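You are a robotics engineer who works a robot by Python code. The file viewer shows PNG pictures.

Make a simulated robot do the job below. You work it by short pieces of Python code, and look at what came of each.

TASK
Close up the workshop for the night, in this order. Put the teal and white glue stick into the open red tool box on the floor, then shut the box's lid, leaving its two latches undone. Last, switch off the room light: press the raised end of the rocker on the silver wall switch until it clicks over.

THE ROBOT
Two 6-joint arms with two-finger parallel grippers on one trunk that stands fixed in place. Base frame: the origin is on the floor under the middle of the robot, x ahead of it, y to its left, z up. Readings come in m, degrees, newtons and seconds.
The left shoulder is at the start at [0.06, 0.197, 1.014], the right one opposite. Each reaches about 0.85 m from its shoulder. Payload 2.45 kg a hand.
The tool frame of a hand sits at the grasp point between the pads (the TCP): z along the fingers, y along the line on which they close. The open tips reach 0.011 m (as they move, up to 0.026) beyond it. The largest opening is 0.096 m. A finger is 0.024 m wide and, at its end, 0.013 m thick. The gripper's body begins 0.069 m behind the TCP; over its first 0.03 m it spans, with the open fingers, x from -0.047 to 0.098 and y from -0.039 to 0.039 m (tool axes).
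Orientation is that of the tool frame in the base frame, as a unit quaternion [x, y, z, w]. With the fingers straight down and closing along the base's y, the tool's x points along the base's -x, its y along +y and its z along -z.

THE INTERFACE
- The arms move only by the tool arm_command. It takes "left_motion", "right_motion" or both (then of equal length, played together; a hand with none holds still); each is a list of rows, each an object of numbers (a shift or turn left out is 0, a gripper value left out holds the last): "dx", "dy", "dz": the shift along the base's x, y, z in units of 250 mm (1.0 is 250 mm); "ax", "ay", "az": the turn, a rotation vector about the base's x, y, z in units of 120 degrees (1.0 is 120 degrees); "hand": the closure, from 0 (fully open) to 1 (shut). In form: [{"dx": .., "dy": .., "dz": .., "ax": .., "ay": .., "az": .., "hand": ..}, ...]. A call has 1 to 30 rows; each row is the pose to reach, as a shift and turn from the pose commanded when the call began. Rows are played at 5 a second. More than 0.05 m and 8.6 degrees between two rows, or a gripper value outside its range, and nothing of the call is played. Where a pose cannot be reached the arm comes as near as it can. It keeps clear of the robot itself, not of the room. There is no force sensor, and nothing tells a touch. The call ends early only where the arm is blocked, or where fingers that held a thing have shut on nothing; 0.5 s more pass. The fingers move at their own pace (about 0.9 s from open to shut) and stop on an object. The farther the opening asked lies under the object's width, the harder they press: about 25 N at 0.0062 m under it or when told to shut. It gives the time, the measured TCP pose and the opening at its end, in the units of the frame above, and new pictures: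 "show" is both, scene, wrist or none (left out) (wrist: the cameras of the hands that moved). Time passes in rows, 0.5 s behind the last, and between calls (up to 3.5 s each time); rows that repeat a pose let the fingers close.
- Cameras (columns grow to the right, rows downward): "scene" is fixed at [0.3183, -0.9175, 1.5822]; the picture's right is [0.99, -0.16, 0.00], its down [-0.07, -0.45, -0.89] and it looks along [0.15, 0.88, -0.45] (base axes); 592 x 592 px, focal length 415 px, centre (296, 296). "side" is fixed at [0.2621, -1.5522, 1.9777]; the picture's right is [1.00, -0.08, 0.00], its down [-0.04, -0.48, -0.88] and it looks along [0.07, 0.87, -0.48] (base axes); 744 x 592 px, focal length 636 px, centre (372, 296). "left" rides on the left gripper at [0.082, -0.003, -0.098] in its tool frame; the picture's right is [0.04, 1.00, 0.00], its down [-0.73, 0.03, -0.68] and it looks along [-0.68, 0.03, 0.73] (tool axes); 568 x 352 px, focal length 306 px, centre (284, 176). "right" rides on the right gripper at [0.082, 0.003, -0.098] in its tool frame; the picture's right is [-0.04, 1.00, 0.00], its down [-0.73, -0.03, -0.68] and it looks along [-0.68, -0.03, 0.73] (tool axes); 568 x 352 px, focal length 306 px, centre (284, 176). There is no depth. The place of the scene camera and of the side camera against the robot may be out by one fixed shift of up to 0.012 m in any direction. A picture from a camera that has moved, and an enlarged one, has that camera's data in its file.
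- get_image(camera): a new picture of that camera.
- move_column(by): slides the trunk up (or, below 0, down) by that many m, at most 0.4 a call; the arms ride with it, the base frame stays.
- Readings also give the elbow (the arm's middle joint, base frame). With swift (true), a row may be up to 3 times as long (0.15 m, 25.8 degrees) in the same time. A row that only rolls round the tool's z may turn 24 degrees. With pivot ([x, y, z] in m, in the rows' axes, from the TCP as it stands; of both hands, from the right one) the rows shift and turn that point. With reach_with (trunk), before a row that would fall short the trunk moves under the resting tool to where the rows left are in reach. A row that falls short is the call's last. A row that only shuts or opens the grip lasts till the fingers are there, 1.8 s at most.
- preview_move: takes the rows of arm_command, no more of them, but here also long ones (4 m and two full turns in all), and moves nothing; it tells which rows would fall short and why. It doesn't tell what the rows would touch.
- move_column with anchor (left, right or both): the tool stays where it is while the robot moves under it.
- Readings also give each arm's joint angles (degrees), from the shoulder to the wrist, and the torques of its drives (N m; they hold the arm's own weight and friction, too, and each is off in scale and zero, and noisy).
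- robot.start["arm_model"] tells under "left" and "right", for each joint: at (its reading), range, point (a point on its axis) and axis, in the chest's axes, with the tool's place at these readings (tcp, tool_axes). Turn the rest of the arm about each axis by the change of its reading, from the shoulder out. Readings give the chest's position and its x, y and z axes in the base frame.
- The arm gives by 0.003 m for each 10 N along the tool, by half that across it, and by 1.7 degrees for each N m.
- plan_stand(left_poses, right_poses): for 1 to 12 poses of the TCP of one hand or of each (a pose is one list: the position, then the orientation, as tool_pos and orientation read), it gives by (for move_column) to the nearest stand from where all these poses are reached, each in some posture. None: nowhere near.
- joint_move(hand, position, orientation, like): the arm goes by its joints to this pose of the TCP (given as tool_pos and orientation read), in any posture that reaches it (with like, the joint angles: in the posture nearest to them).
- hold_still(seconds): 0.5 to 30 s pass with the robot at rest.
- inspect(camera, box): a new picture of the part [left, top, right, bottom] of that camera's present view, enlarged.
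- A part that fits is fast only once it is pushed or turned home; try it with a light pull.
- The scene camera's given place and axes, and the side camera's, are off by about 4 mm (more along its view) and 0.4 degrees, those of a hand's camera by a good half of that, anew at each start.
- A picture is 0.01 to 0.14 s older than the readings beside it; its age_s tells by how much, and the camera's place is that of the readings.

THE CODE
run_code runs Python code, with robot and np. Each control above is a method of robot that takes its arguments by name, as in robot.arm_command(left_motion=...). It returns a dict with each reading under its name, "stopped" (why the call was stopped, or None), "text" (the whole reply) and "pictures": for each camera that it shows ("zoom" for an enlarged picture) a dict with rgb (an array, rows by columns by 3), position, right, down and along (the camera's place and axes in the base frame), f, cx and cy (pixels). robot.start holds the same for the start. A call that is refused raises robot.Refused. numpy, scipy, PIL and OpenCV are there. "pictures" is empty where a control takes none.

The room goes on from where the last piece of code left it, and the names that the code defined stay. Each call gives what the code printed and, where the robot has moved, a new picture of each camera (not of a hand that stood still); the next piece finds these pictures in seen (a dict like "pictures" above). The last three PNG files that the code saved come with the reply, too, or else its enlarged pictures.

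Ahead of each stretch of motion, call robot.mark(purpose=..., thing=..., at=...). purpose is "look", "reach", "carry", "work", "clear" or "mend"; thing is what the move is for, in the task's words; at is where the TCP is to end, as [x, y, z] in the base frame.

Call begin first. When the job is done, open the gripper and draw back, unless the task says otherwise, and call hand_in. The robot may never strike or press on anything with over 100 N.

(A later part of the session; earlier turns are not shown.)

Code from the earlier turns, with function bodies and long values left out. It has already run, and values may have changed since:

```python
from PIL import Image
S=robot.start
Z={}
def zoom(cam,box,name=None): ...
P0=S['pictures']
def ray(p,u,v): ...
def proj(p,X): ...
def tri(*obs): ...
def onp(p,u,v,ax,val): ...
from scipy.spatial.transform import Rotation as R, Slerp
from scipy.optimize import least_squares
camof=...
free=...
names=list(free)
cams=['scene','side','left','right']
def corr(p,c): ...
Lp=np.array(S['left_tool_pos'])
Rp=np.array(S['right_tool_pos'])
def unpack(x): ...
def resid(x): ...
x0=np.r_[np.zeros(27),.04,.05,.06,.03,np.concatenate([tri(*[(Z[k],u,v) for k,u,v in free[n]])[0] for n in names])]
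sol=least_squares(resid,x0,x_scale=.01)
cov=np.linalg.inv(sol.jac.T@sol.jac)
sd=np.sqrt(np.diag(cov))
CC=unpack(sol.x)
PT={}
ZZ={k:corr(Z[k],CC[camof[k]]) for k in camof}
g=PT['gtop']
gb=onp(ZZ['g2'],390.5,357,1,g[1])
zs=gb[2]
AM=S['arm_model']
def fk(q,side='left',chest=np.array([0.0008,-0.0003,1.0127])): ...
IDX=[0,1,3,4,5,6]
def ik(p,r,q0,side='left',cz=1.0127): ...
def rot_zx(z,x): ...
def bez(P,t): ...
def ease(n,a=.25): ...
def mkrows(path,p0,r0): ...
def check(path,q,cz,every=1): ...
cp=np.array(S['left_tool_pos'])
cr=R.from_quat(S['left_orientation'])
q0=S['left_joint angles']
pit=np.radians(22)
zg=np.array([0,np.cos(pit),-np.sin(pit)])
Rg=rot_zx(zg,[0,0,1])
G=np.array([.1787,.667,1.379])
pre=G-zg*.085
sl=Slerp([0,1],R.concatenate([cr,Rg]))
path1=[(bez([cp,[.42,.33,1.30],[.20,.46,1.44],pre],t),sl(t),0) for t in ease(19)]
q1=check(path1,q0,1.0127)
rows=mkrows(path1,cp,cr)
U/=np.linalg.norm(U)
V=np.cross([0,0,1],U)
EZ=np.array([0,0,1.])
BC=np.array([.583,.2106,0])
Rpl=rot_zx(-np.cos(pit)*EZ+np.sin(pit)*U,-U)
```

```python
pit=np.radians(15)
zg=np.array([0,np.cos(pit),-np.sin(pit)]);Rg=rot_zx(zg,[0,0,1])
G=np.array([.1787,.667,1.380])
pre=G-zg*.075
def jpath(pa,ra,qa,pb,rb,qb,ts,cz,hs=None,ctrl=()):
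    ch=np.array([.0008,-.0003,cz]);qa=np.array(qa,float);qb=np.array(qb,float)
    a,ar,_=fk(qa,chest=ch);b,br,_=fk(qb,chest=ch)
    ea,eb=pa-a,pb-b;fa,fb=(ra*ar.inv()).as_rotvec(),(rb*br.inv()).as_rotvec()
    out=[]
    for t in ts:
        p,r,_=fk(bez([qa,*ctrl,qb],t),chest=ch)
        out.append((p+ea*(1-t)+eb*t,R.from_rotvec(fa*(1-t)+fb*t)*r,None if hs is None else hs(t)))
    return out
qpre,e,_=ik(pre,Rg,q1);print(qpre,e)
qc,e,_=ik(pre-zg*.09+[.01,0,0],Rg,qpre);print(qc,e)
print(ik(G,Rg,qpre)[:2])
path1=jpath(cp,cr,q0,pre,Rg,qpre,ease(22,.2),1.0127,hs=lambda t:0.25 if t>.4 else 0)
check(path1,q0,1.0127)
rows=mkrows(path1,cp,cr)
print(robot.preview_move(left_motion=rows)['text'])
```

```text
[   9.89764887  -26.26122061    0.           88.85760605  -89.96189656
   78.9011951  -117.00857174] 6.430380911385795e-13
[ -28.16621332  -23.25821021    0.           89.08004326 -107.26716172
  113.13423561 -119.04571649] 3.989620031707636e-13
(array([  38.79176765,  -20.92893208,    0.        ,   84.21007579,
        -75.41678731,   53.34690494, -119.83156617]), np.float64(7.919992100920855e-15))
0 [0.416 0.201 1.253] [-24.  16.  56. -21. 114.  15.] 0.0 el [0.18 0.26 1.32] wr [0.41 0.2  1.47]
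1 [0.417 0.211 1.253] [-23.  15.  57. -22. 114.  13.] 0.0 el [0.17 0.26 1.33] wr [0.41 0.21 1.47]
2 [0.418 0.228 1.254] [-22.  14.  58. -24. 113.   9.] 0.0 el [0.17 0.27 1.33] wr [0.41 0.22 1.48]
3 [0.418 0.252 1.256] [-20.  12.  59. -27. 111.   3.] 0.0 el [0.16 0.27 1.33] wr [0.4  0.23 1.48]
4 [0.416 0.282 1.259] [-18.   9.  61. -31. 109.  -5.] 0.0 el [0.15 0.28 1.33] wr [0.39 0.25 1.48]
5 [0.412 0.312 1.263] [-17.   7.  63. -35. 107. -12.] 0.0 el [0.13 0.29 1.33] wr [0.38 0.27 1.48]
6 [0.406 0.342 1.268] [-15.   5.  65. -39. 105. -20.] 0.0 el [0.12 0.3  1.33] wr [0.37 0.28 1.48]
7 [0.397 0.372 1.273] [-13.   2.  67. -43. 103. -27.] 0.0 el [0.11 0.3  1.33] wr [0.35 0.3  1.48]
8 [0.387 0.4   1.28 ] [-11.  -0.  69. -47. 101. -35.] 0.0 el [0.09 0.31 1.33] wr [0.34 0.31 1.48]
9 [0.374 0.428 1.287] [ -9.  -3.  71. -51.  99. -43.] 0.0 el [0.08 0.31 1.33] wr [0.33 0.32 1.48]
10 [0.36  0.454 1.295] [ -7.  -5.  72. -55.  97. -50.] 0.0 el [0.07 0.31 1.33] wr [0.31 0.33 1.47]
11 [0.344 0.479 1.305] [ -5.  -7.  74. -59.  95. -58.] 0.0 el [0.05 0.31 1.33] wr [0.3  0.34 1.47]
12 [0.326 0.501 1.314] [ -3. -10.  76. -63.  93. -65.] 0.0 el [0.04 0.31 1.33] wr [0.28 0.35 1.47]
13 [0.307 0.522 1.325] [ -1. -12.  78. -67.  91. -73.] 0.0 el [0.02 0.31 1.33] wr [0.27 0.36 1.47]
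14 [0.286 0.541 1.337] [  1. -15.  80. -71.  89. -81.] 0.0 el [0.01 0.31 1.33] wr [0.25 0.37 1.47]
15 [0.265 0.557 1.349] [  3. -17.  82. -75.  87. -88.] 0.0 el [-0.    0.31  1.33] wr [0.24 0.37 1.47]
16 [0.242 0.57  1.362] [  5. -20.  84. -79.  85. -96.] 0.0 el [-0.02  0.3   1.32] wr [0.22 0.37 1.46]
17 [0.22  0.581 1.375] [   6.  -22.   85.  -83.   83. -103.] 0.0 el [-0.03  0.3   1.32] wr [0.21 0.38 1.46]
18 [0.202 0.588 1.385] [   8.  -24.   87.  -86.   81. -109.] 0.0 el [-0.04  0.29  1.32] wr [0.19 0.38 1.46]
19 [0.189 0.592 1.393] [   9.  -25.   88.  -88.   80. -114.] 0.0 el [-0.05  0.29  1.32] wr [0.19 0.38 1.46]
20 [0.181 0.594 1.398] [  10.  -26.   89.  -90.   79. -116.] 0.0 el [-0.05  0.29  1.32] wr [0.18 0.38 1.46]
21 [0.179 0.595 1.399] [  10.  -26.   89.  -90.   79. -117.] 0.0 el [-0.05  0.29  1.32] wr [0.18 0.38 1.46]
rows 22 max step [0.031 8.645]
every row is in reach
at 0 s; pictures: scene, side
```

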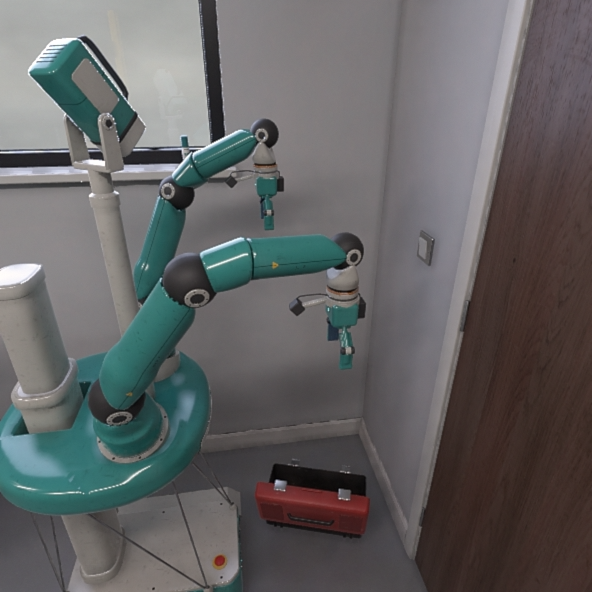

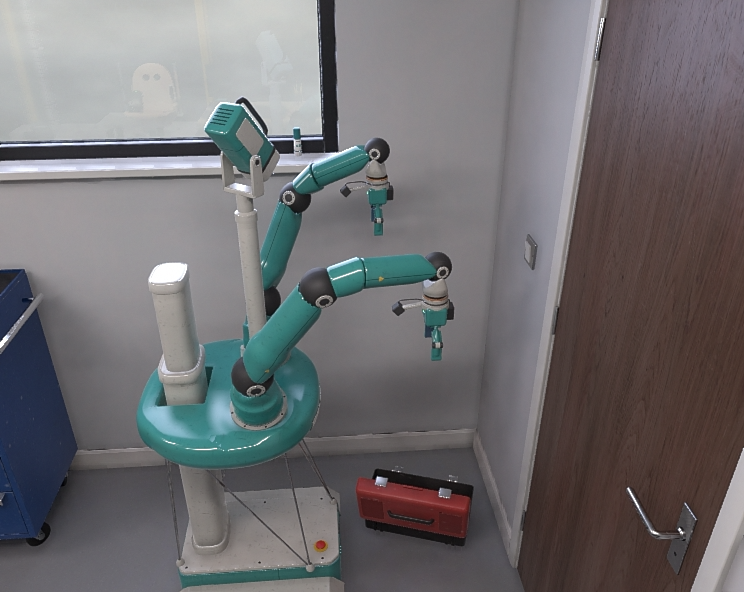

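```python
def boxpts(xr,yr,zr,n=4):
    return np.array([[x,y,z] for x in np.linspace(*xr,n) for y in np.linspace(*yr,n) for z in np.linspace(*zr,n)])
def handpts(w=.096):
    tip=.026-.015*(w/.096)**2;P=[]
    for s in(1,-1):
        P.append(boxpts((-.012,.012),(s*w/2,s*(w/2+.014)),(tip-.05,tip)))
        P.append(boxpts((-.014,.014),(s*w/2,s*(w/2+.023)),(tip-.06,tip-.04)))
    P.append(boxpts((-.047,.028),(-.04,.04),(-.16,-.069)))
    P.append(boxpts((.028,.108),(-.018,.018),(-.122,-.083)))
    return np.vstack(P)
def dbox(P,lo,hi):
    d=np.maximum(np.maximum(np.array(lo)-P,P-np.array(hi)),0);return np.linalg.norm(d,axis=1).min()
def roomclear(path,w=.096,extra=None):
    H=handpts(w)
    if extra is not None:H=np.vstack([H,extra])
    o=[]
    for p,r,h in path:
        P=r.apply(H)+p
        o.append(min(dbox(P,[-2,.553,1.30],[.35,.8,1.333]),dbox(P,[.32,.595,0],[2,.8,3]),dbox(P,[-2,.595,0],[2,.8,1.33]),dbox(P,[.893,-2,0],[1,2,3])))
    return np.round(o,3)
qc=np.array([-20,-22,0,84,-88,98,-105.])
path1=jpath(cp,cr,q0,pre,Rg,qpre,ease(24,.2)**1.25,1.0127,hs=lambda t:0.25 if t>.4 else 0,ctrl=[qc])
check(path1,q0,1.0127)
print(roomclear(path1))
rows=mkrows(path1,cp,cr)
print(robot.preview_move(left_motion=rows)['text'])
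```

```text
0 [0.415 0.199 1.253] [-24.  16.  56. -20. 115.  16.] 0.0 el [0.18 0.26 1.32] wr [0.41 0.2  1.47]
1 [0.415 0.204 1.254] [-24.  16.  57. -21. 114.  14.] 0.0 el [0.17 0.26 1.33] wr [0.41 0.2  1.48]
2 [0.414 0.214 1.256] [-24.  15.  57. -23. 114.  11.] 0.0 el [0.17 0.26 1.33] wr [0.41 0.2  1.48]
3 [0.411 0.23  1.261] [-23.  13.  59. -26. 113.   5.] 0.0 el [0.16 0.27 1.33] wr [0.4  0.21 1.48]
4 [0.407 0.255 1.267] [-23.  10.  61. -31. 112.  -3.] 0.0 el [0.15 0.27 1.33] wr [0.38 0.22 1.49]
5 [0.401 0.282 1.275] [-22.   7.  63. -36. 110. -12.] 0.0 el [0.13 0.28 1.33] wr [0.37 0.23 1.49]
6 [0.393 0.311 1.283] [-22.   4.  65. -41. 109. -21.] 0.0 el [0.12 0.29 1.33] wr [0.35 0.25 1.49]
7 [0.384 0.341 1.293] [-21.   1.  67. -46. 107. -31.] 0.0 el [0.1  0.3  1.33] wr [0.34 0.26 1.49]
8 [0.373 0.37  1.303] [-20.  -2.  69. -51. 106. -40.] 0.0 el [0.08 0.3  1.33] wr [0.32 0.27 1.49]
9 [0.36  0.399 1.313] [-19.  -4.  71. -56. 104. -49.] 0.0 el [0.07 0.31 1.33] wr [0.3  0.28 1.49]
10 [0.346 0.426 1.323] [-17.  -7.  74. -61. 102. -58.] 0.0 el [0.05 0.31 1.33] wr [0.29 0.3  1.49]
11 [0.33  0.451 1.333] [-16. -10.  76. -65. 100. -66.] 0.0 el [0.04 0.32 1.33] wr [0.27 0.31 1.49]
12 [0.314 0.475 1.343] [-14. -12.  78. -70.  98. -74.] 0.0 el [0.02 0.32 1.33] wr [0.26 0.32 1.49]
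13 [0.296 0.497 1.353] [-12. -15.  79. -74.  96. -82.] 0.0 el [0.01 0.32 1.32] wr [0.25 0.33 1.49]
14 [0.279 0.516 1.362] [-10. -17.  81. -77.  94. -89.] 0.0 el [-0.    0.32  1.32] wr [0.23 0.34 1.48]
15 [0.261 0.533 1.371] [ -8. -19.  83. -80.  92. -95.] 0.0 el [-0.02  0.32  1.32] wr [0.22 0.34 1.48]
16 [0.244 0.548 1.379] [  -5.  -21.   84.  -83.   90. -101.] 0.0 el [-0.03  0.32  1.32] wr [0.21 0.35 1.47]
17 [0.228 0.56  1.385] [  -2.  -23.   86.  -86.   87. -106.] 0.0 el [-0.04  0.31  1.32] wr [0.2  0.36 1.47]
18 [0.212 0.571 1.391] [   1.  -24.   87.  -87.   85. -110.] 0.0 el [-0.04  0.31  1.32] wr [0.19 0.36 1.47]
19 [0.199 0.58  1.395] [   4.  -25.   88.  -89.   83. -113.] 0.0 el [-0.05  0.3   1.32] wr [0.19 0.37 1.46]
20 [0.19  0.587 1.398] [   6.  -26.   88.  -89.   81. -115.] 0.0 el [-0.05  0.29  1.32] wr [0.18 0.37 1.46]
21 [0.183 0.591 1.399] [   8.  -26.   89.  -90.   80. -116.] 0.0 el [-0.05  0.29  1.32] wr [0.18 0.38 1.46]
22 [0.18  0.594 1.399] [   9.  -26.   89.  -90.   79. -117.] 0.0 el [-0.05  0.29  1.32] wr [0.18 0.38 1.46]
23 [0.179 0.595 1.399] [  10.  -26.   89.  -90.   79. -117.] 0.0 el [-0.05  0.29  1.32] wr [0.18 0.38 1.46]
[0.288 0.284 0.274 0.259 0.238 0.215 0.191 0.165 0.14  0.116 0.094 0.076
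 0.062 0.047 0.026 0.015 0.012 0.024 0.034 0.042 0.047 0.05  0.052 0.052]
rows 24 max step [0.033 8.373]
every row is in reach
at 0 s; pictures: scene, side
```

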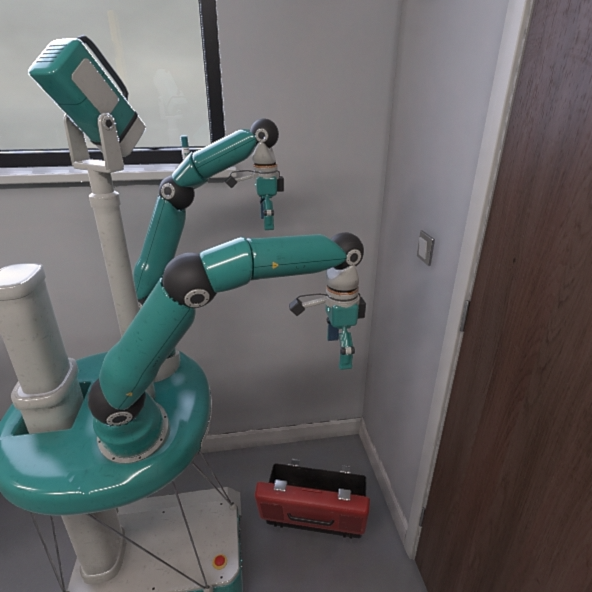

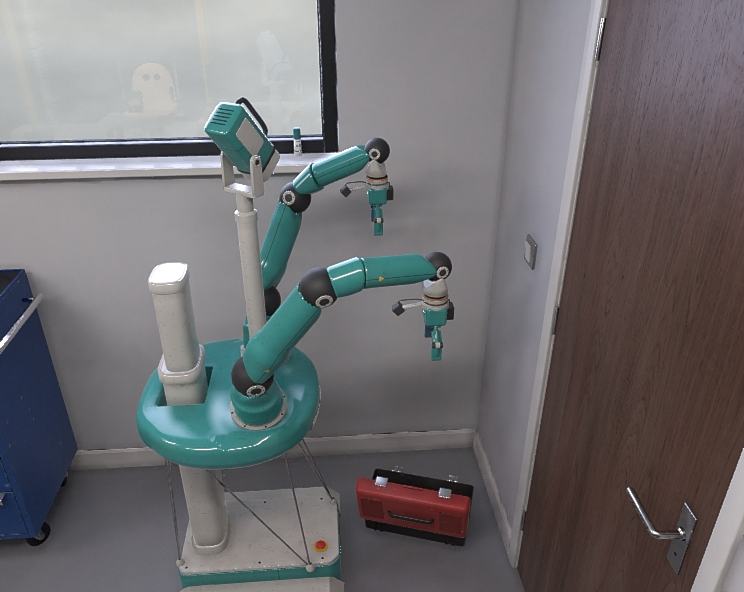

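```python
qc=np.array([-22,-24,0,83,-96,98,-125.])
def retime(fn,n,a=.2,N=200):
    ts=np.linspace(0,1,N+1);pp=fn(ts)
    ds=[np.hypot(np.linalg.norm(b[0]-a_[0])/.05,np.degrees((b[1]*a_[1].inv()).magnitude())/8.6) for a_,b in zip(pp[:-1],pp[1:])]
    s=np.r_[0,np.cumsum(ds)];return fn(np.interp(ease(n,a)*s[-1],s,ts))
path1=retime(lambda ts:jpath(cp,cr,q0,pre,Rg,qpre,ts,1.0127,hs=lambda t:0.3 if t>.2 else 0,ctrl=[qc]),22)
cl=roomclear(path1,.07);print(cl)
rows=mkrows(path1,cp,cr)
pv=robot.preview_move(left_motion=rows)['text'];print(pv)
def play(path,**kw):
    global cp,cr,last
    last=robot.arm_command(left_motion=mkrows(path,cp,cr),**kw)
    cp,cr=np.array(path[-1][0]),path[-1][1]
    print(last['text']);print('aim',cp.round(4),cr.as_quat().round(3))
    return last
if cl.min()>.025 and 'every row' in pv:
    robot.mark(purpose='reach',thing='teal and white glue stick',at=[float(v) for v in G-zg*.012])
    play(path1)
```

```text
[0.299 0.292 0.279 0.261 0.239 0.218 0.195 0.172 0.149 0.127 0.105 0.086
 0.07  0.053 0.033 0.022 0.024 0.037 0.047 0.052 0.051 0.05 ]
rows 22 max step [0.029 7.773]
every row is in reach
at 0 s; pictures: scene, side
```

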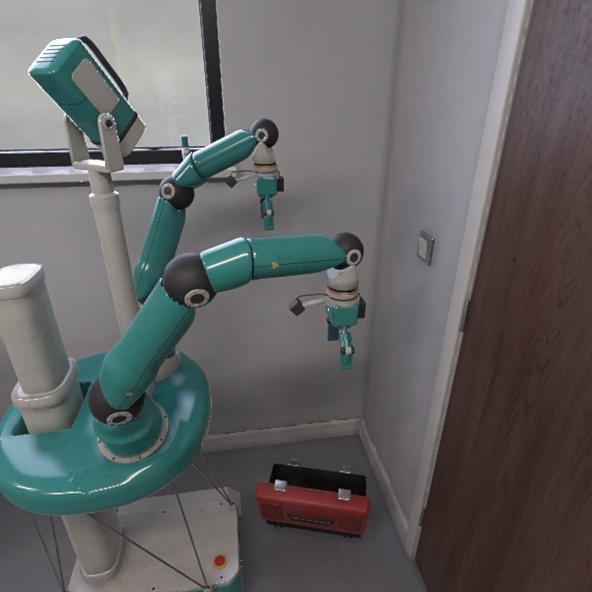

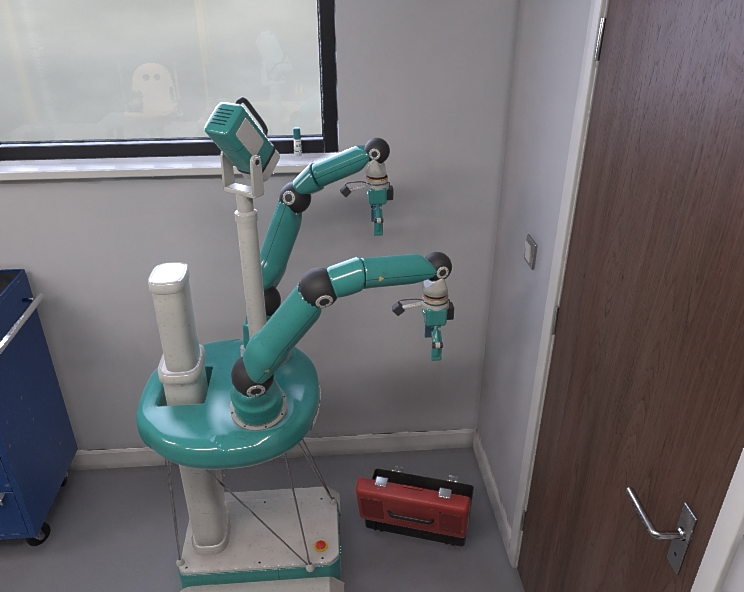

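```python
def f1(ts):
    pp=jpath(cp,cr,q0,pre,Rg,qpre,ts,1.0127,hs=lambda t:0.3 if t>.2 else 0,ctrl=[qc])
    return [(p+np.array([0,-.004,.016])*np.sin(np.pi*t**1.2)**2,r,h) for (p,r,h),t in zip(pp,ts)]
path1=retime(f1,21)
cl=roomclear(path1,.07);print(cl)
rows=mkrows(path1,cp,cr)
pv=robot.preview_move(left_motion=rows)['text'];print(pv)
if cl.min()>.025 and 'every row' in pv:
    robot.mark(purpose='reach',thing='teal and white glue stick',at=[float(v) for v in G-zg*.012])
    play(path1)
```

```text
[0.299 0.291 0.277 0.257 0.234 0.212 0.188 0.164 0.141 0.119 0.099 0.083
 0.067 0.048 0.038 0.036 0.046 0.053 0.054 0.052 0.05 ]
rows 21 max step [0.031 8.173]
every row is in reach
rows 21 max step [0.031 8.173]
time: 5.5
left_tool_pos: [0.178, 0.5953, 1.4012]
left_orientation: [0.559, 0.562, 0.43, -0.432]
left_gripper_width: 0.0668
left_joint angles: [9.6, -26.1, 0.0, 88.0, -90.1, 79.2, -117.6]
left_joint torques: [-0.44, -0.32, 0.15, -5.34, -1.35, -0.56, -0.07]
left_elbow: [-0.0526, 0.2888, 1.3176]
right_tool_pos: [0.5242, -0.1969, 1.0808]
right_orientation: [0.001, 1.0, 0.0, 0.0]
right_gripper_width: 0.096
right_joint angles: [-12.1, 27.7, 0.0, 70.9, -19.6, 86.1, 14.3]
right_joint torques: [-4.63, -9.75, -0.77, -4.15, 0.02, 0.15, 0.05]
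right_elbow: [0.2424, -0.2586, 1.2897]
left joints allow a turn about the tool's z of: [50.0, -290.0]
trunk travel left (down, up): [-0.489, 0.101]
chest position: [0.0005, -0.0003, 1.0127]
chest axes: [[1.0, 0.0, -0.0003], [0.0, 1.0, 0.0], [0.0003, 0.0, 1.0]]
aim [0.1787 0.5946 1.3994] [ 0.561  0.561  0.43  -0.43 ]
at 5 s; pictures: scene, left, side
```

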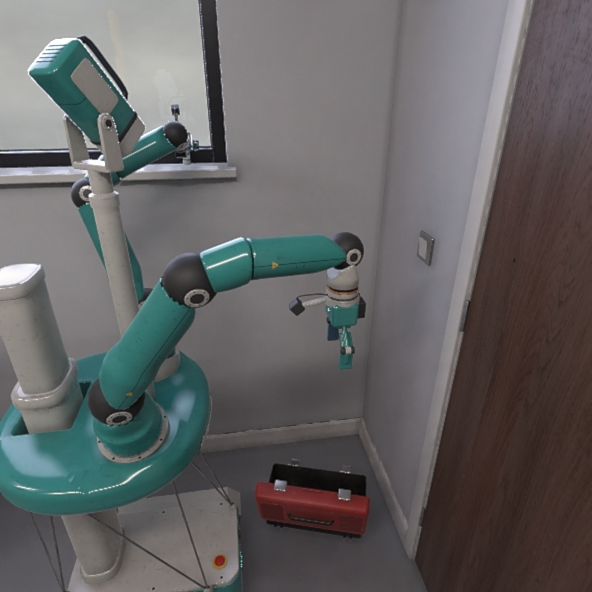

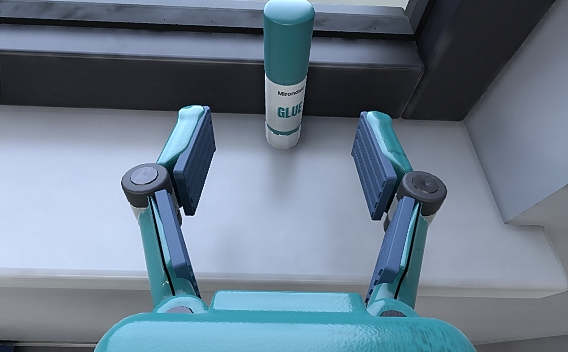

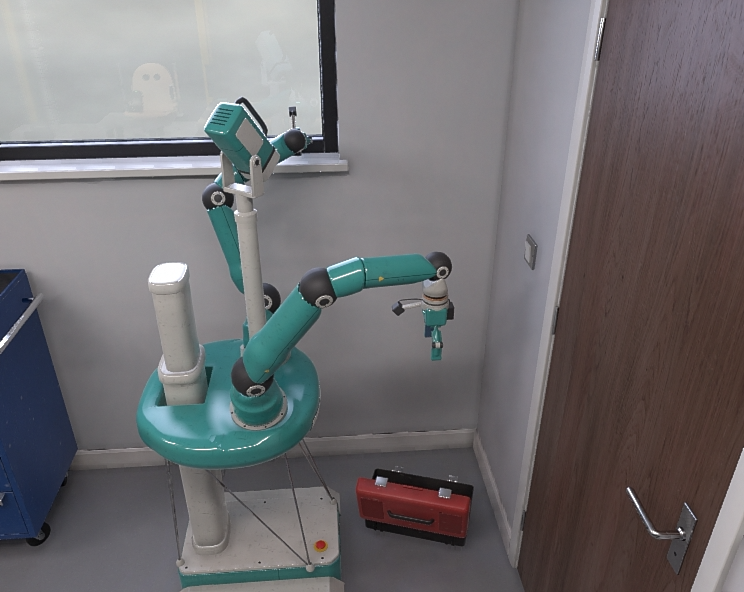

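```python
W1=seen['left']
print('top',tri((W1,289,9),(ZZ['g1'],291,155),(ZZ['g2'],382,196)))
print('capline front',tri((W1,286,85),(ZZ['g1'],299,222),(ZZ['g2'],385,264)))
print('base front',tri((W1,283,149),(ZZ['g2'],390.5,362)))
print('frame corner',tri((W1,464,121),(ZZ['g2'],630,340)))
print('frame bottom',onp(W1,330,116,2,1.331),onp(W1,230,113,2,1.331),'sill front',onp(W1,284,281,2,1.331))
print('frame top edge',tri((W1,424,66),(ZZ['g2'],541,263)))
print(proj(W1,[.1787,.667,1.427]),proj(W1,[.1787,.6545,1.331]))
```

```text
top (array([0.1791, 0.6662, 1.4269]), array([0.0003, 0.0006, 0.0003]))
capline front (array([0.1795, 0.6554, 1.3905]), array([0.0004, 0.0014, 0.001 ]))
base front (array([0.179 , 0.6558, 1.3316]), array([0.0006, 0.0006]))
frame corner (array([0.3215, 0.6894, 1.3316]), array([0.0002, 0.0002]))
frame bottom [0.2159 0.6902 1.331 ] [0.1381 0.6895 1.331 ] sill front [0.1815 0.5641 1.331 ]
frame top edge (array([0.2699, 0.6919, 1.3788]), array([0.0002, 0.0002]))
[288.76523024   7.47397244] [281.69266742 150.99861323]
at 5 s; pictures: none, as the robot has not moved
```

```python
G=np.array([.1792,.6672,1.379])
gp=G-zg*.012
path=[(cp+(gp-cp)*t,Rg,.3+.2*t) for t in ease(6,.35)]+[(gp,Rg,1.0)]
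play(path);
```

```text
rows 7 max step [0.016 0.   ]
time: 7.7
left_tool_pos: [0.1772, 0.6557, 1.3836]
left_orientation: [0.56, 0.562, 0.429, -0.432]
left_gripper_width: 0.0243
left_joint angles: [34.9, -22.1, 0.0, 84.7, -77.4, 57.1, -119.6]
left_joint torques: [-0.28, -5.05, 0.23, -6.48, -1.13, -0.77, -0.03]
left_elbow: [-0.0168, 0.2557, 1.335]
right_tool_pos: [0.5243, -0.1968, 1.0807]
right_orientation: [0.001, 1.0, 0.0, -0.001]
right_gripper_width: 0.096
right_joint angles: [-12.1, 27.7, 0.0, 70.9, -19.6, 86.1, 14.3]
right_joint torques: [-4.59, -9.87, -0.65, -4.0, 0.03, 0.17, 0.04]
right_elbow: [0.2424, -0.2586, 1.2897]
left joints allow a turn about the tool's z of: [50.0, -290.0]
trunk travel left (down, up): [-0.489, 0.101]
chest position: [0.0006, -0.0002, 1.0127]
chest axes: [[1.0, 0.0, -0.0004], [0.0, 1.0, -0.0001], [0.0004, 0.0001, 1.0]]
aim [0.1792 0.6556 1.3821] [ 0.561  0.561  0.43  -0.43 ]
at 8 s; pictures: scene, left, side
```

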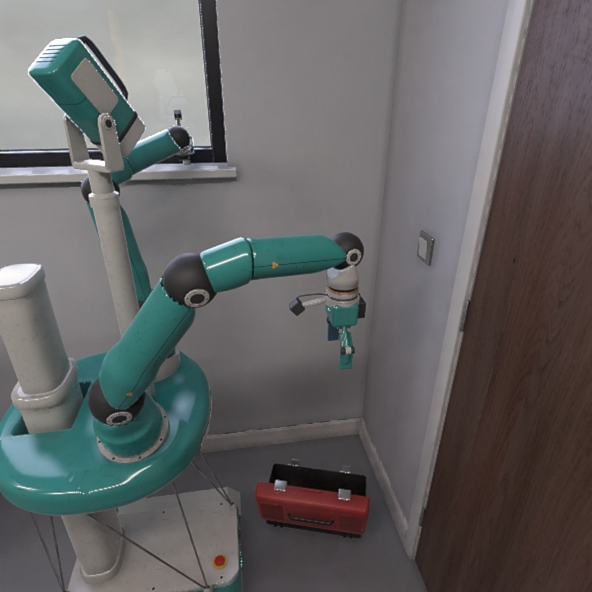

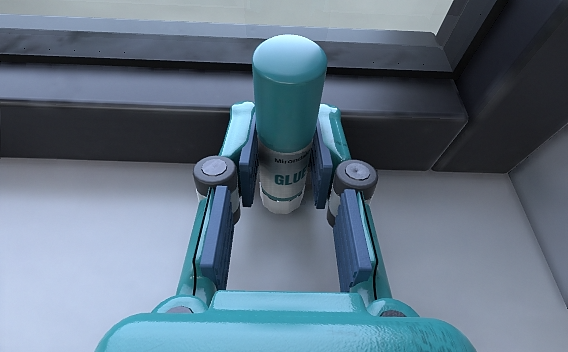

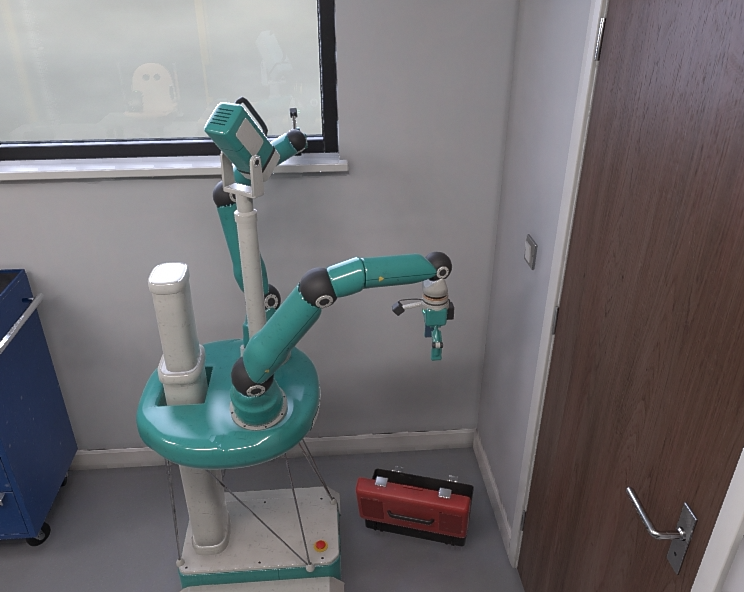

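```python
W2=seen['left']
qg=np.array(last['left_joint angles'])
stick=Rg.inv().apply(np.array([[.1792+.0125*np.cos(a),.6672+.0125*np.sin(a),z] for a in np.arange(8)*np.pi/4 for z in(1.331,1.38,1.427)])-np.array(last['left_tool_pos']))
def uvz(u,v,z):return U*u+V*v+EZ*z
uc=U@BC;print(uc,V@BC)
Rpl=rot_zx(-np.cos(pit)*EZ+np.sin(pit)*U,-U)
place=uvz(uc-.015,.387,.035)
above=place+[0,0,.20]
q=np.array([20,100,0,55,-40,15,0.])
for z in np.linspace(0,.2,5):
    q,e,pts=ik(place+[0,0,z],Rpl,q,cz=.6127);print(z,q.round(0),round(e,4),pts[3].round(2),pts[5].round(2))
qab=q
ql,_,_=ik(cp+[0,-.03,.09],Rg,qg);qb,_,_=ik(cp+[.03,-.15,.06],Rg,qg);print(ql.round(0),qb.round(0))
qm=np.array([-15,10,0,88,-50,80,-50.])
path2=retime(lambda ts:jpath(cp,cr,qg,above+[0,0,.4],Rpl,qab,ts,1.0127,ctrl=[ql,qb,qm]),30,.15)
check(path2,qg,1.0127)
print(roomclear(path2,.025,stick))
print(robot.preview_move(left_motion=mkrows(path2,cp,cr))['text'])
print('platter front',tri((ZZ['scene0'],211,410),(ZZ['side0'],320,395)))
```

```text
0.4866062231785046 0.38399966609874975
0.0 [ 20.  99.   0.  54. -50.  12.   7.] 0.0 [0.37 0.27 0.49] [0.52 0.24 0.25]
0.05 [ 18.  90.   0.  68. -66.  11.  26.] 0.0 [0.38 0.28 0.55] [0.52 0.24 0.3 ]
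0.1 [ 16.  81.   0.  78. -73.  11.  34.] 0.0 [0.38 0.29 0.6 ] [0.52 0.24 0.35]
0.15000000000000002 [ 14.  73.   0.  85. -71.  12.  34.] 0.0 [0.38 0.29 0.65] [0.52 0.24 0.4 ]
0.2 [ 12.  66.   0.  91. -63.  13.  28.] 0.0 [0.37 0.29 0.69] [0.52 0.24 0.45]
[  12.  -16.    0.   61.  -85.   78. -135.] [ -27.  -18.    0.   82. -108.  112. -121.]
0 [0.18  0.655 1.388] [  34.  -22.   84.  -78.   58. -120.] 0.0 el [-0.02  0.26  1.34] wr [0.18 0.44 1.44]
1 [0.185 0.649 1.404] [  30.  -21.   81.  -80.   62. -122.] 0.0 el [-0.01  0.27  1.33] wr [0.18 0.43 1.46]
2 [0.201 0.632 1.421] [  19.  -19.   76.  -83.   70. -124.] 0.0 el [-0.01  0.29  1.33] wr [0.2  0.42 1.48]
3 [0.23  0.608 1.419] [   9.  -17.   75.  -86.   78. -122.] 0.0 el [-0.    0.3   1.33] wr [0.22 0.4  1.49]
4 [0.268 0.583 1.408] [   2.  -14.   75.  -86.   83. -117.] 0.0 el [0.01 0.31 1.33] wr [0.25 0.38 1.48]
5 [0.307 0.557 1.393] [  -3.  -11.   77.  -86.   85. -110.] 0.0 el [0.03 0.31 1.33] wr [0.27 0.35 1.47]
6 [0.346 0.532 1.376] [  -6.   -8.   78.  -85.   86. -103.] 0.0 el [0.05 0.31 1.33] wr [0.3  0.33 1.46]
7 [0.382 0.508 1.355] [ -8.  -5.  79. -83.  85. -96.] 0.0 el [0.06 0.31 1.33] wr [0.33 0.32 1.45]
8 [0.418 0.484 1.332] [ -9.  -2.  81. -81.  84. -89.] 0.0 el [0.08 0.31 1.33] wr [0.35 0.3  1.43]
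9 [0.451 0.461 1.305] [-10.   1.  82. -79.  82. -82.] 0.0 el [0.1  0.3  1.33] wr [0.38 0.28 1.41]
10 [0.481 0.439 1.275] [-10.   5.  83. -76.  80. -75.] 0.0 el [0.12 0.3  1.33] wr [0.4  0.27 1.39]
11 [0.509 0.419 1.243] [-10.   8.  84. -74.  77. -67.] 0.0 el [0.14 0.29 1.33] wr [0.42 0.26 1.37]
12 [0.534 0.4   1.208] [-10.  12.  85. -72.  73. -60.] 0.0 el [0.16 0.29 1.32] wr [0.45 0.25 1.34]
13 [0.556 0.382 1.171] [ -9.  16.  86. -70.  70. -54.] 0.0 el [0.18 0.29 1.32] wr [0.47 0.24 1.31]
14 [0.575 0.366 1.133] [ -8.  19.  86. -69.  66. -47.] 0.0 el [0.2  0.28 1.31] wr [0.48 0.23 1.28]
15 [0.591 0.352 1.094] [ -7.  23.  87. -67.  63. -40.] 0.0 el [0.22 0.28 1.3 ] wr [0.5  0.23 1.25]
16 [0.604 0.338 1.053] [ -6.  26.  87. -66.  59. -34.] 0.0 el [0.24 0.28 1.29] wr [0.51 0.22 1.22]
17 [0.614 0.326 1.013] [ -4.  30.  88. -65.  55. -28.] 0.0 el [0.26 0.28 1.28] wr [0.53 0.22 1.19]
18 [0.621 0.314 0.972] [ -3.  33.  88. -64.  51. -21.] 0.0 el [0.27 0.28 1.26] wr [0.53 0.22 1.15]
19 [0.625 0.304 0.931] [ -1.  37.  89. -63.  47. -15.] 0.0 el [0.29 0.28 1.25] wr [0.54 0.22 1.12]
20 [0.627 0.293 0.89 ] [  0.  41.  89. -62.  43.  -9.] 0.0 el [0.31 0.28 1.23] wr [0.55 0.22 1.08]
21 [0.626 0.283 0.849] [  2.  44.  90. -62.  38.  -4.] 0.0 el [0.32 0.28 1.21] wr [0.55 0.22 1.05]
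22 [0.622 0.273 0.809] [  3.  48.  90. -61.  34.   2.] 0.0 el [0.33 0.28 1.19] wr [0.55 0.23 1.01]
23 [0.616 0.263 0.77 ] [  5.  52.  90. -61.  30.   8.] 0.0 el [0.34 0.28 1.17] wr [0.55 0.23 0.98]
24 [0.607 0.252 0.732] [  7.  55.  91. -62.  25.  13.] 0.0 el [0.35 0.28 1.15] wr [0.54 0.23 0.94]
25 [0.596 0.241 0.696] [  8.  59.  91. -62.  21.  19.] 0.0 el [0.36 0.29 1.13] wr [0.53 0.23 0.91]
26 [0.585 0.231 0.669] [ 10.  62.  91. -62.  17.  23.] 0.0 el [0.37 0.29 1.12] wr [0.53 0.24 0.88]
27 [0.577 0.224 0.65 ] [ 11.  64.  91. -63.  15.  26.] 0.0 el [0.37 0.29 1.1 ] wr [0.52 0.24 0.86]
28 [0.572 0.22  0.639] [ 11.  65.  91. -63.  13.  28.] 0.0 el [0.37 0.29 1.09] wr [0.52 0.24 0.85]
29 [0.57  0.218 0.635] [ 12.  66.  91. -63.  13.  28.] 0.0 el [0.37 0.29 1.09] wr [0.52 0.24 0.85]
[0.002 0.018 0.035 0.033 0.021 0.005 0.009 0.023 0.061 0.097 0.117 0.136
 0.153 0.169 0.183 0.197 0.206 0.213 0.22  0.22  0.217 0.217 0.219 0.224
 0.233 0.243 0.253 0.262 0.267 0.269]
rows 30 max step [0.049 6.371]
every row is in reach
platter front (array([ 0.2274, -0.0413,  0.8178]), array([0.0016, 0.0016]))
at 8 s; pictures: scene, side
```

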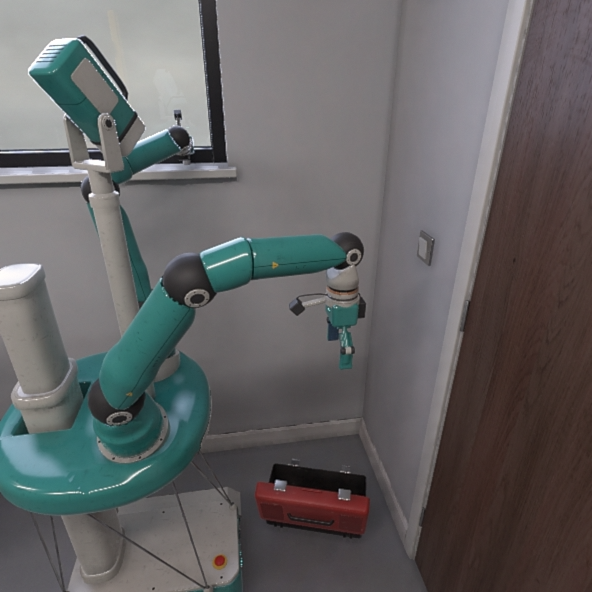

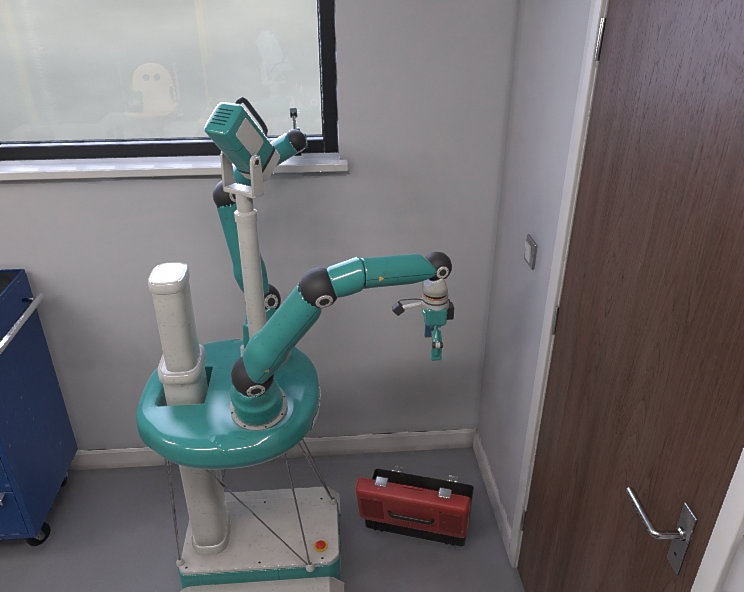

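```python
Rab=rot_zx(-EZ+.03*U,-U)
above=place+[0,0,.29]-U*.04
qab,e,_=ik(above,Rab,qab,cz=.6127);print(qab.round(0),e)
qb2,e,_=ik(cp+[.08,-.18,.05],R.from_euler('z',-15,degrees=True)*Rg,qb);print(qb2.round(0),e)
qm=np.array([-18,0,0,105,-50,70,-50.])
path2=retime(lambda ts:jpath(cp,cr,qg,above+[0,0,.4],Rab,qab,ts,1.0127,ctrl=[ql,qb,qb2,qm]),29,.15)
check(path2,qg,1.0127)
print(roomclear(path2,.025,stick))
print(robot.preview_move(left_motion=mkrows(path2,cp,cr))['text'])
```

```text
[  7.  53.   0.  95. -37.  33.   6.] 2.281936165779776e-16
[ -34.  -19.    0.   86. -102.  106. -120.] 2.5064849839142466e-13
0 [0.18  0.655 1.388] [  34.  -22.   84.  -78.   58. -120.] 0.0 el [-0.02  0.26  1.34] wr [0.18 0.44 1.44]
1 [0.185 0.649 1.405] [  29.  -21.   81.  -80.   62. -122.] 0.0 el [-0.01  0.27  1.33] wr [0.19 0.43 1.46]
2 [0.198 0.629 1.424] [  18.  -19.   76.  -84.   72. -125.] 0.0 el [-0.01  0.29  1.33] wr [0.2  0.41 1.48]
3 [0.22  0.594 1.429] [   4.  -18.   76.  -90.   83. -125.] 0.0 el [-0.01  0.31  1.33] wr [0.21 0.38 1.49]
4 [0.25  0.556 1.423] [  -8.  -17.   78.  -93.   91. -121.] 0.0 el [-0.    0.32  1.32] wr [0.23 0.35 1.49]
5 [0.283 0.524 1.411] [ -14.  -15.   81.  -92.   94. -115.] 0.0 el [0.01 0.32 1.32] wr [0.24 0.32 1.48]
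6 [0.317 0.494 1.395] [ -18.  -14.   84.  -91.   94. -109.] 0.0 el [0.02 0.32 1.32] wr [0.26 0.29 1.47]
7 [0.351 0.467 1.375] [ -20.  -11.   86.  -88.   92. -102.] 0.0 el [0.03 0.32 1.33] wr [0.28 0.27 1.46]
8 [0.382 0.442 1.351] [-21.  -9.  89. -84.  90. -95.] 0.0 el [0.04 0.32 1.33] wr [0.3  0.26 1.44]
9 [0.412 0.418 1.323] [-20.  -6.  90. -81.  87. -89.] 0.0 el [0.06 0.31 1.33] wr [0.32 0.24 1.42]
10 [0.438 0.396 1.292] [-20.  -3.  92. -77.  84. -82.] 0.0 el [0.07 0.31 1.33] wr [0.34 0.23 1.41]
11 [0.461 0.376 1.259] [-19.  -0.  93. -73.  81. -75.] 0.0 el [0.09 0.3  1.33] wr [0.36 0.22 1.38]
12 [0.481 0.357 1.225] [-18.   3.  94. -70.  77. -69.] 0.0 el [0.11 0.3  1.33] wr [0.38 0.21 1.36]
13 [0.498 0.34  1.189] [-16.   6.  95. -66.  74. -63.] 0.0 el [0.13 0.29 1.33] wr [0.4  0.21 1.34]
14 [0.512 0.325 1.153] [-15.   9.  96. -63.  71. -56.] 0.0 el [0.14 0.29 1.33] wr [0.42 0.21 1.32]
15 [0.524 0.311 1.117] [-13.  12.  97. -60.  67. -51.] 0.0 el [0.16 0.28 1.32] wr [0.44 0.2  1.29]
16 [0.533 0.299 1.08 ] [-12.  16.  97. -57.  64. -45.] 0.0 el [0.18 0.28 1.32] wr [0.45 0.2  1.26]
17 [0.541 0.288 1.044] [-10.  19.  97. -54.  61. -39.] 0.0 el [0.2  0.28 1.31] wr [0.47 0.2  1.24]
18 [0.546 0.278 1.008] [ -8.  23.  98. -51.  57. -34.] 0.0 el [0.22 0.28 1.3 ] wr [0.48 0.2  1.21]
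19 [0.55  0.269 0.972] [ -6.  26.  98. -49.  54. -28.] 0.0 el [0.24 0.28 1.29] wr [0.49 0.21 1.18]
20 [0.552 0.262 0.936] [ -4.  30.  98. -47.  51. -23.] 0.0 el [0.26 0.28 1.28] wr [0.5  0.21 1.15]
21 [0.552 0.255 0.9  ] [ -3.  34.  98. -44.  48. -18.] 0.0 el [0.27 0.28 1.26] wr [0.51 0.21 1.11]
22 [0.551 0.249 0.864] [ -1.  37.  97. -43.  45. -13.] 0.0 el [0.29 0.28 1.24] wr [0.52 0.22 1.08]
23 [0.549 0.244 0.828] [  1.  41.  97. -41.  42.  -8.] 0.0 el [0.31 0.28 1.23] wr [0.52 0.22 1.05]
24 [0.544 0.239 0.792] [  3.  45.  97. -39.  39.  -3.] 0.0 el [0.32 0.28 1.21] wr [0.53 0.22 1.01]
25 [0.54  0.235 0.763] [  5.  49.  96. -38.  36.   1.] 0.0 el [0.33 0.29 1.19] wr [0.53 0.23 0.98]
26 [0.536 0.233 0.742] [  6.  51.  96. -37.  34.   4.] 0.0 el [0.34 0.29 1.18] wr [0.53 0.23 0.96]
27 [0.533 0.231 0.729] [  7.  53.  95. -37.  33.   5.] 0.0 el [0.35 0.29 1.17] wr [0.53 0.23 0.95]
28 [0.532 0.231 0.725] [  7.  53.  95. -37.  33.   6.] 0.0 el [0.35 0.29 1.16] wr [0.53 0.23 0.95]
[0.002 0.019 0.038 0.043 0.036 0.026 0.042 0.063 0.079 0.111 0.145 0.172
 0.179 0.192 0.207 0.228 0.234 0.239 0.244 0.25  0.256 0.264 0.272 0.282
 0.292 0.298 0.302 0.305 0.306]
rows 29 max step [0.049 7.093]
every row is in reach
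at 8 s; pictures: scene, side
```

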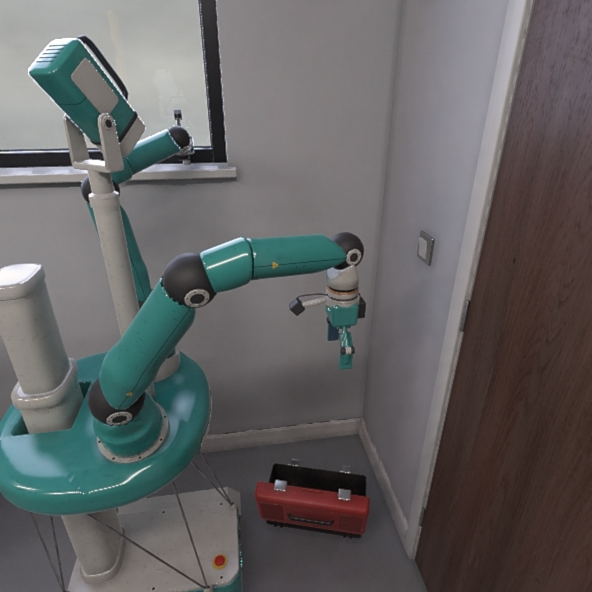

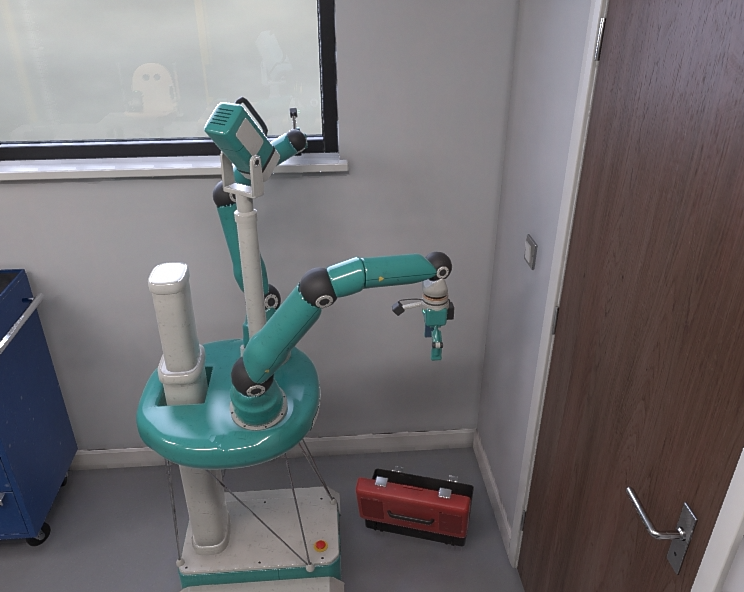

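```python
robot.mark(purpose='carry',thing='teal and white glue stick',at=[float(v) for v in place])
play(path2);
```

```text
rows 29 max step [0.049 7.093]
time: 13.9
left_tool_pos: [0.5314, 0.2297, 0.7275]
left_orientation: [0.16, 0.987, -0.004, 0.016]
left_gripper_width: 0.0243
left_joint angles: [6.8, 52.3, 0.0, 96.0, -36.8, 32.9, 5.9]
left_joint torques: [-6.5, -15.08, 0.2, -3.38, -0.1, -0.1, -0.02]
left_elbow: [0.3473, 0.2898, 1.1683]
right_tool_pos: [0.5246, -0.1968, 1.0806]
right_orientation: [0.001, 1.0, 0.0, -0.001]
right_gripper_width: 0.096
right_joint angles: [-12.1, 27.7, 0.0, 70.9, -19.6, 86.1, 14.3]
right_joint torques: [-4.6, -9.65, -0.73, -4.19, 0.02, 0.18, 0.03]
right_elbow: [0.2424, -0.2586, 1.2897]
left joints allow a turn about the tool's z of: [180.0, -160.0]
trunk travel left (down, up): [-0.489, 0.101]
chest position: [0.0009, -0.0002, 1.0127]
chest axes: [[1.0, 0.0, -0.0007], [0.0, 1.0, -0.0001], [0.0007, 0.0001, 1.0]]
aim [0.5318 0.2308 0.725 ] [ 0.16   0.987 -0.002  0.015]
at 14 s; pictures: scene, left, side
```

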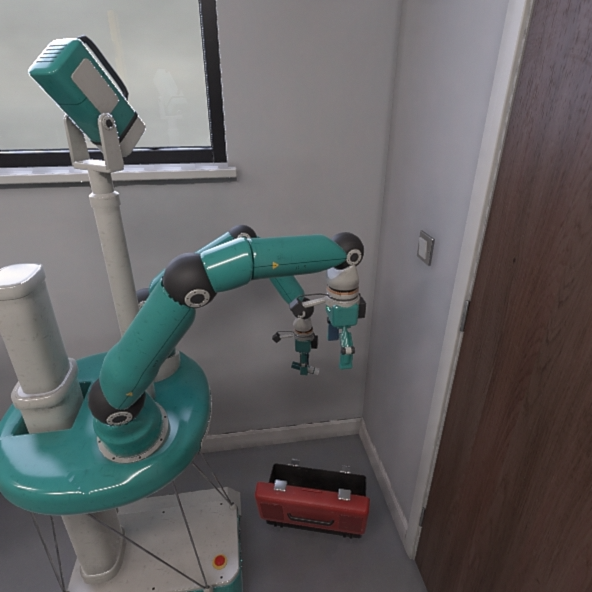

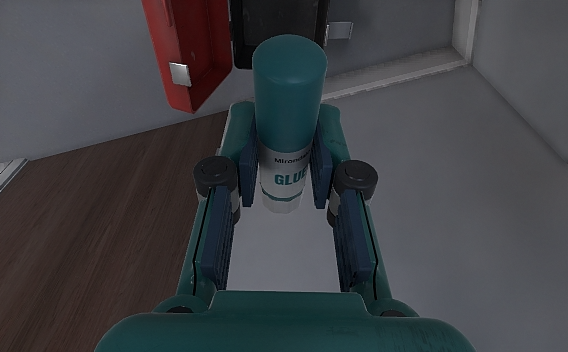

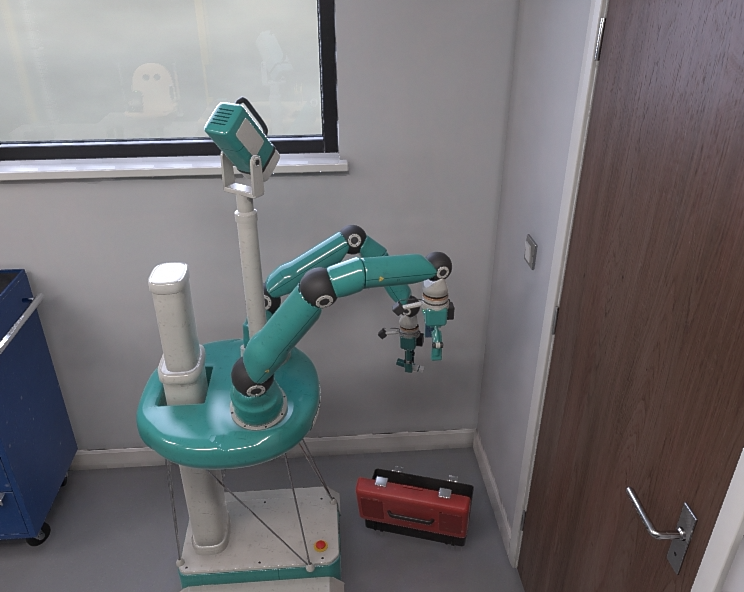

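```python
def bright(name,g=.55):
    a=Z[name]['rgb'].astype(float)/255
    Image.fromarray((255*a**g).astype('uint8')).resize((a.shape[1]*2,a.shape[0]*2),Image.LANCZOS).save(name+'.png')
W3=seen['left']
zoom('left',[135,0,360,139],'w3');bright('w3')
last=robot.move_column(by=-.4);print(last['text'])
cp=cp+[0,0,-.4]
Z['w4']=robot.get_image(camera='left')['pictures']['left'];bright('w4')
```

```text
w3 (352, 568, 3) {'position': array([0.4504, 0.2549, 0.8225]), 'right': array([ 0.2769,  0.9609, -0.0039]), 'down': array([ 0.6838, -0.1941,  0.7034]), 'along': array([ 0.6751, -0.1974, -0.7108]), 'f': 773.7, 'cx': 376.1, 'cy': 444.3, 'age_s': 0.028}
time: 19.2
left_tool_pos: [0.529, 0.2314, 0.3274]
left_orientation: [0.161, 0.987, -0.003, 0.016]
left_gripper_width: 0.0243
left_joint angles: [6.8, 52.1, 0.0, 96.2, -36.9, 32.9, 5.9]
left_joint torques: [-6.32, -14.95, 0.21, -3.45, -0.06, -0.08, -0.02]
left_elbow: [0.345, 0.2899, 0.7678]
right_tool_pos: [0.5242, -0.1969, 0.6808]
right_orientation: [0.001, 1.0, 0.0, 0.0]
right_gripper_width: 0.096
right_joint angles: [-12.1, 27.6, 0.0, 70.9, -19.6, 86.1, 14.3]
right_joint torques: [-4.33, -9.81, -0.72, -3.91, -0.03, 0.07, 0.09]
right_elbow: [0.2431, -0.2539, 0.8939]
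trunk travel left (down, up): [-0.089, 0.501]
chest position: [0.0002, 0.0001, 0.6127]
chest axes: [[1.0, 0.0, -0.0008], [0.0, 1.0, 0.0], [0.0008, 0.0, 1.0]]
at 19 s; pictures: scene, right, left, side, w3.png, w4.png
```

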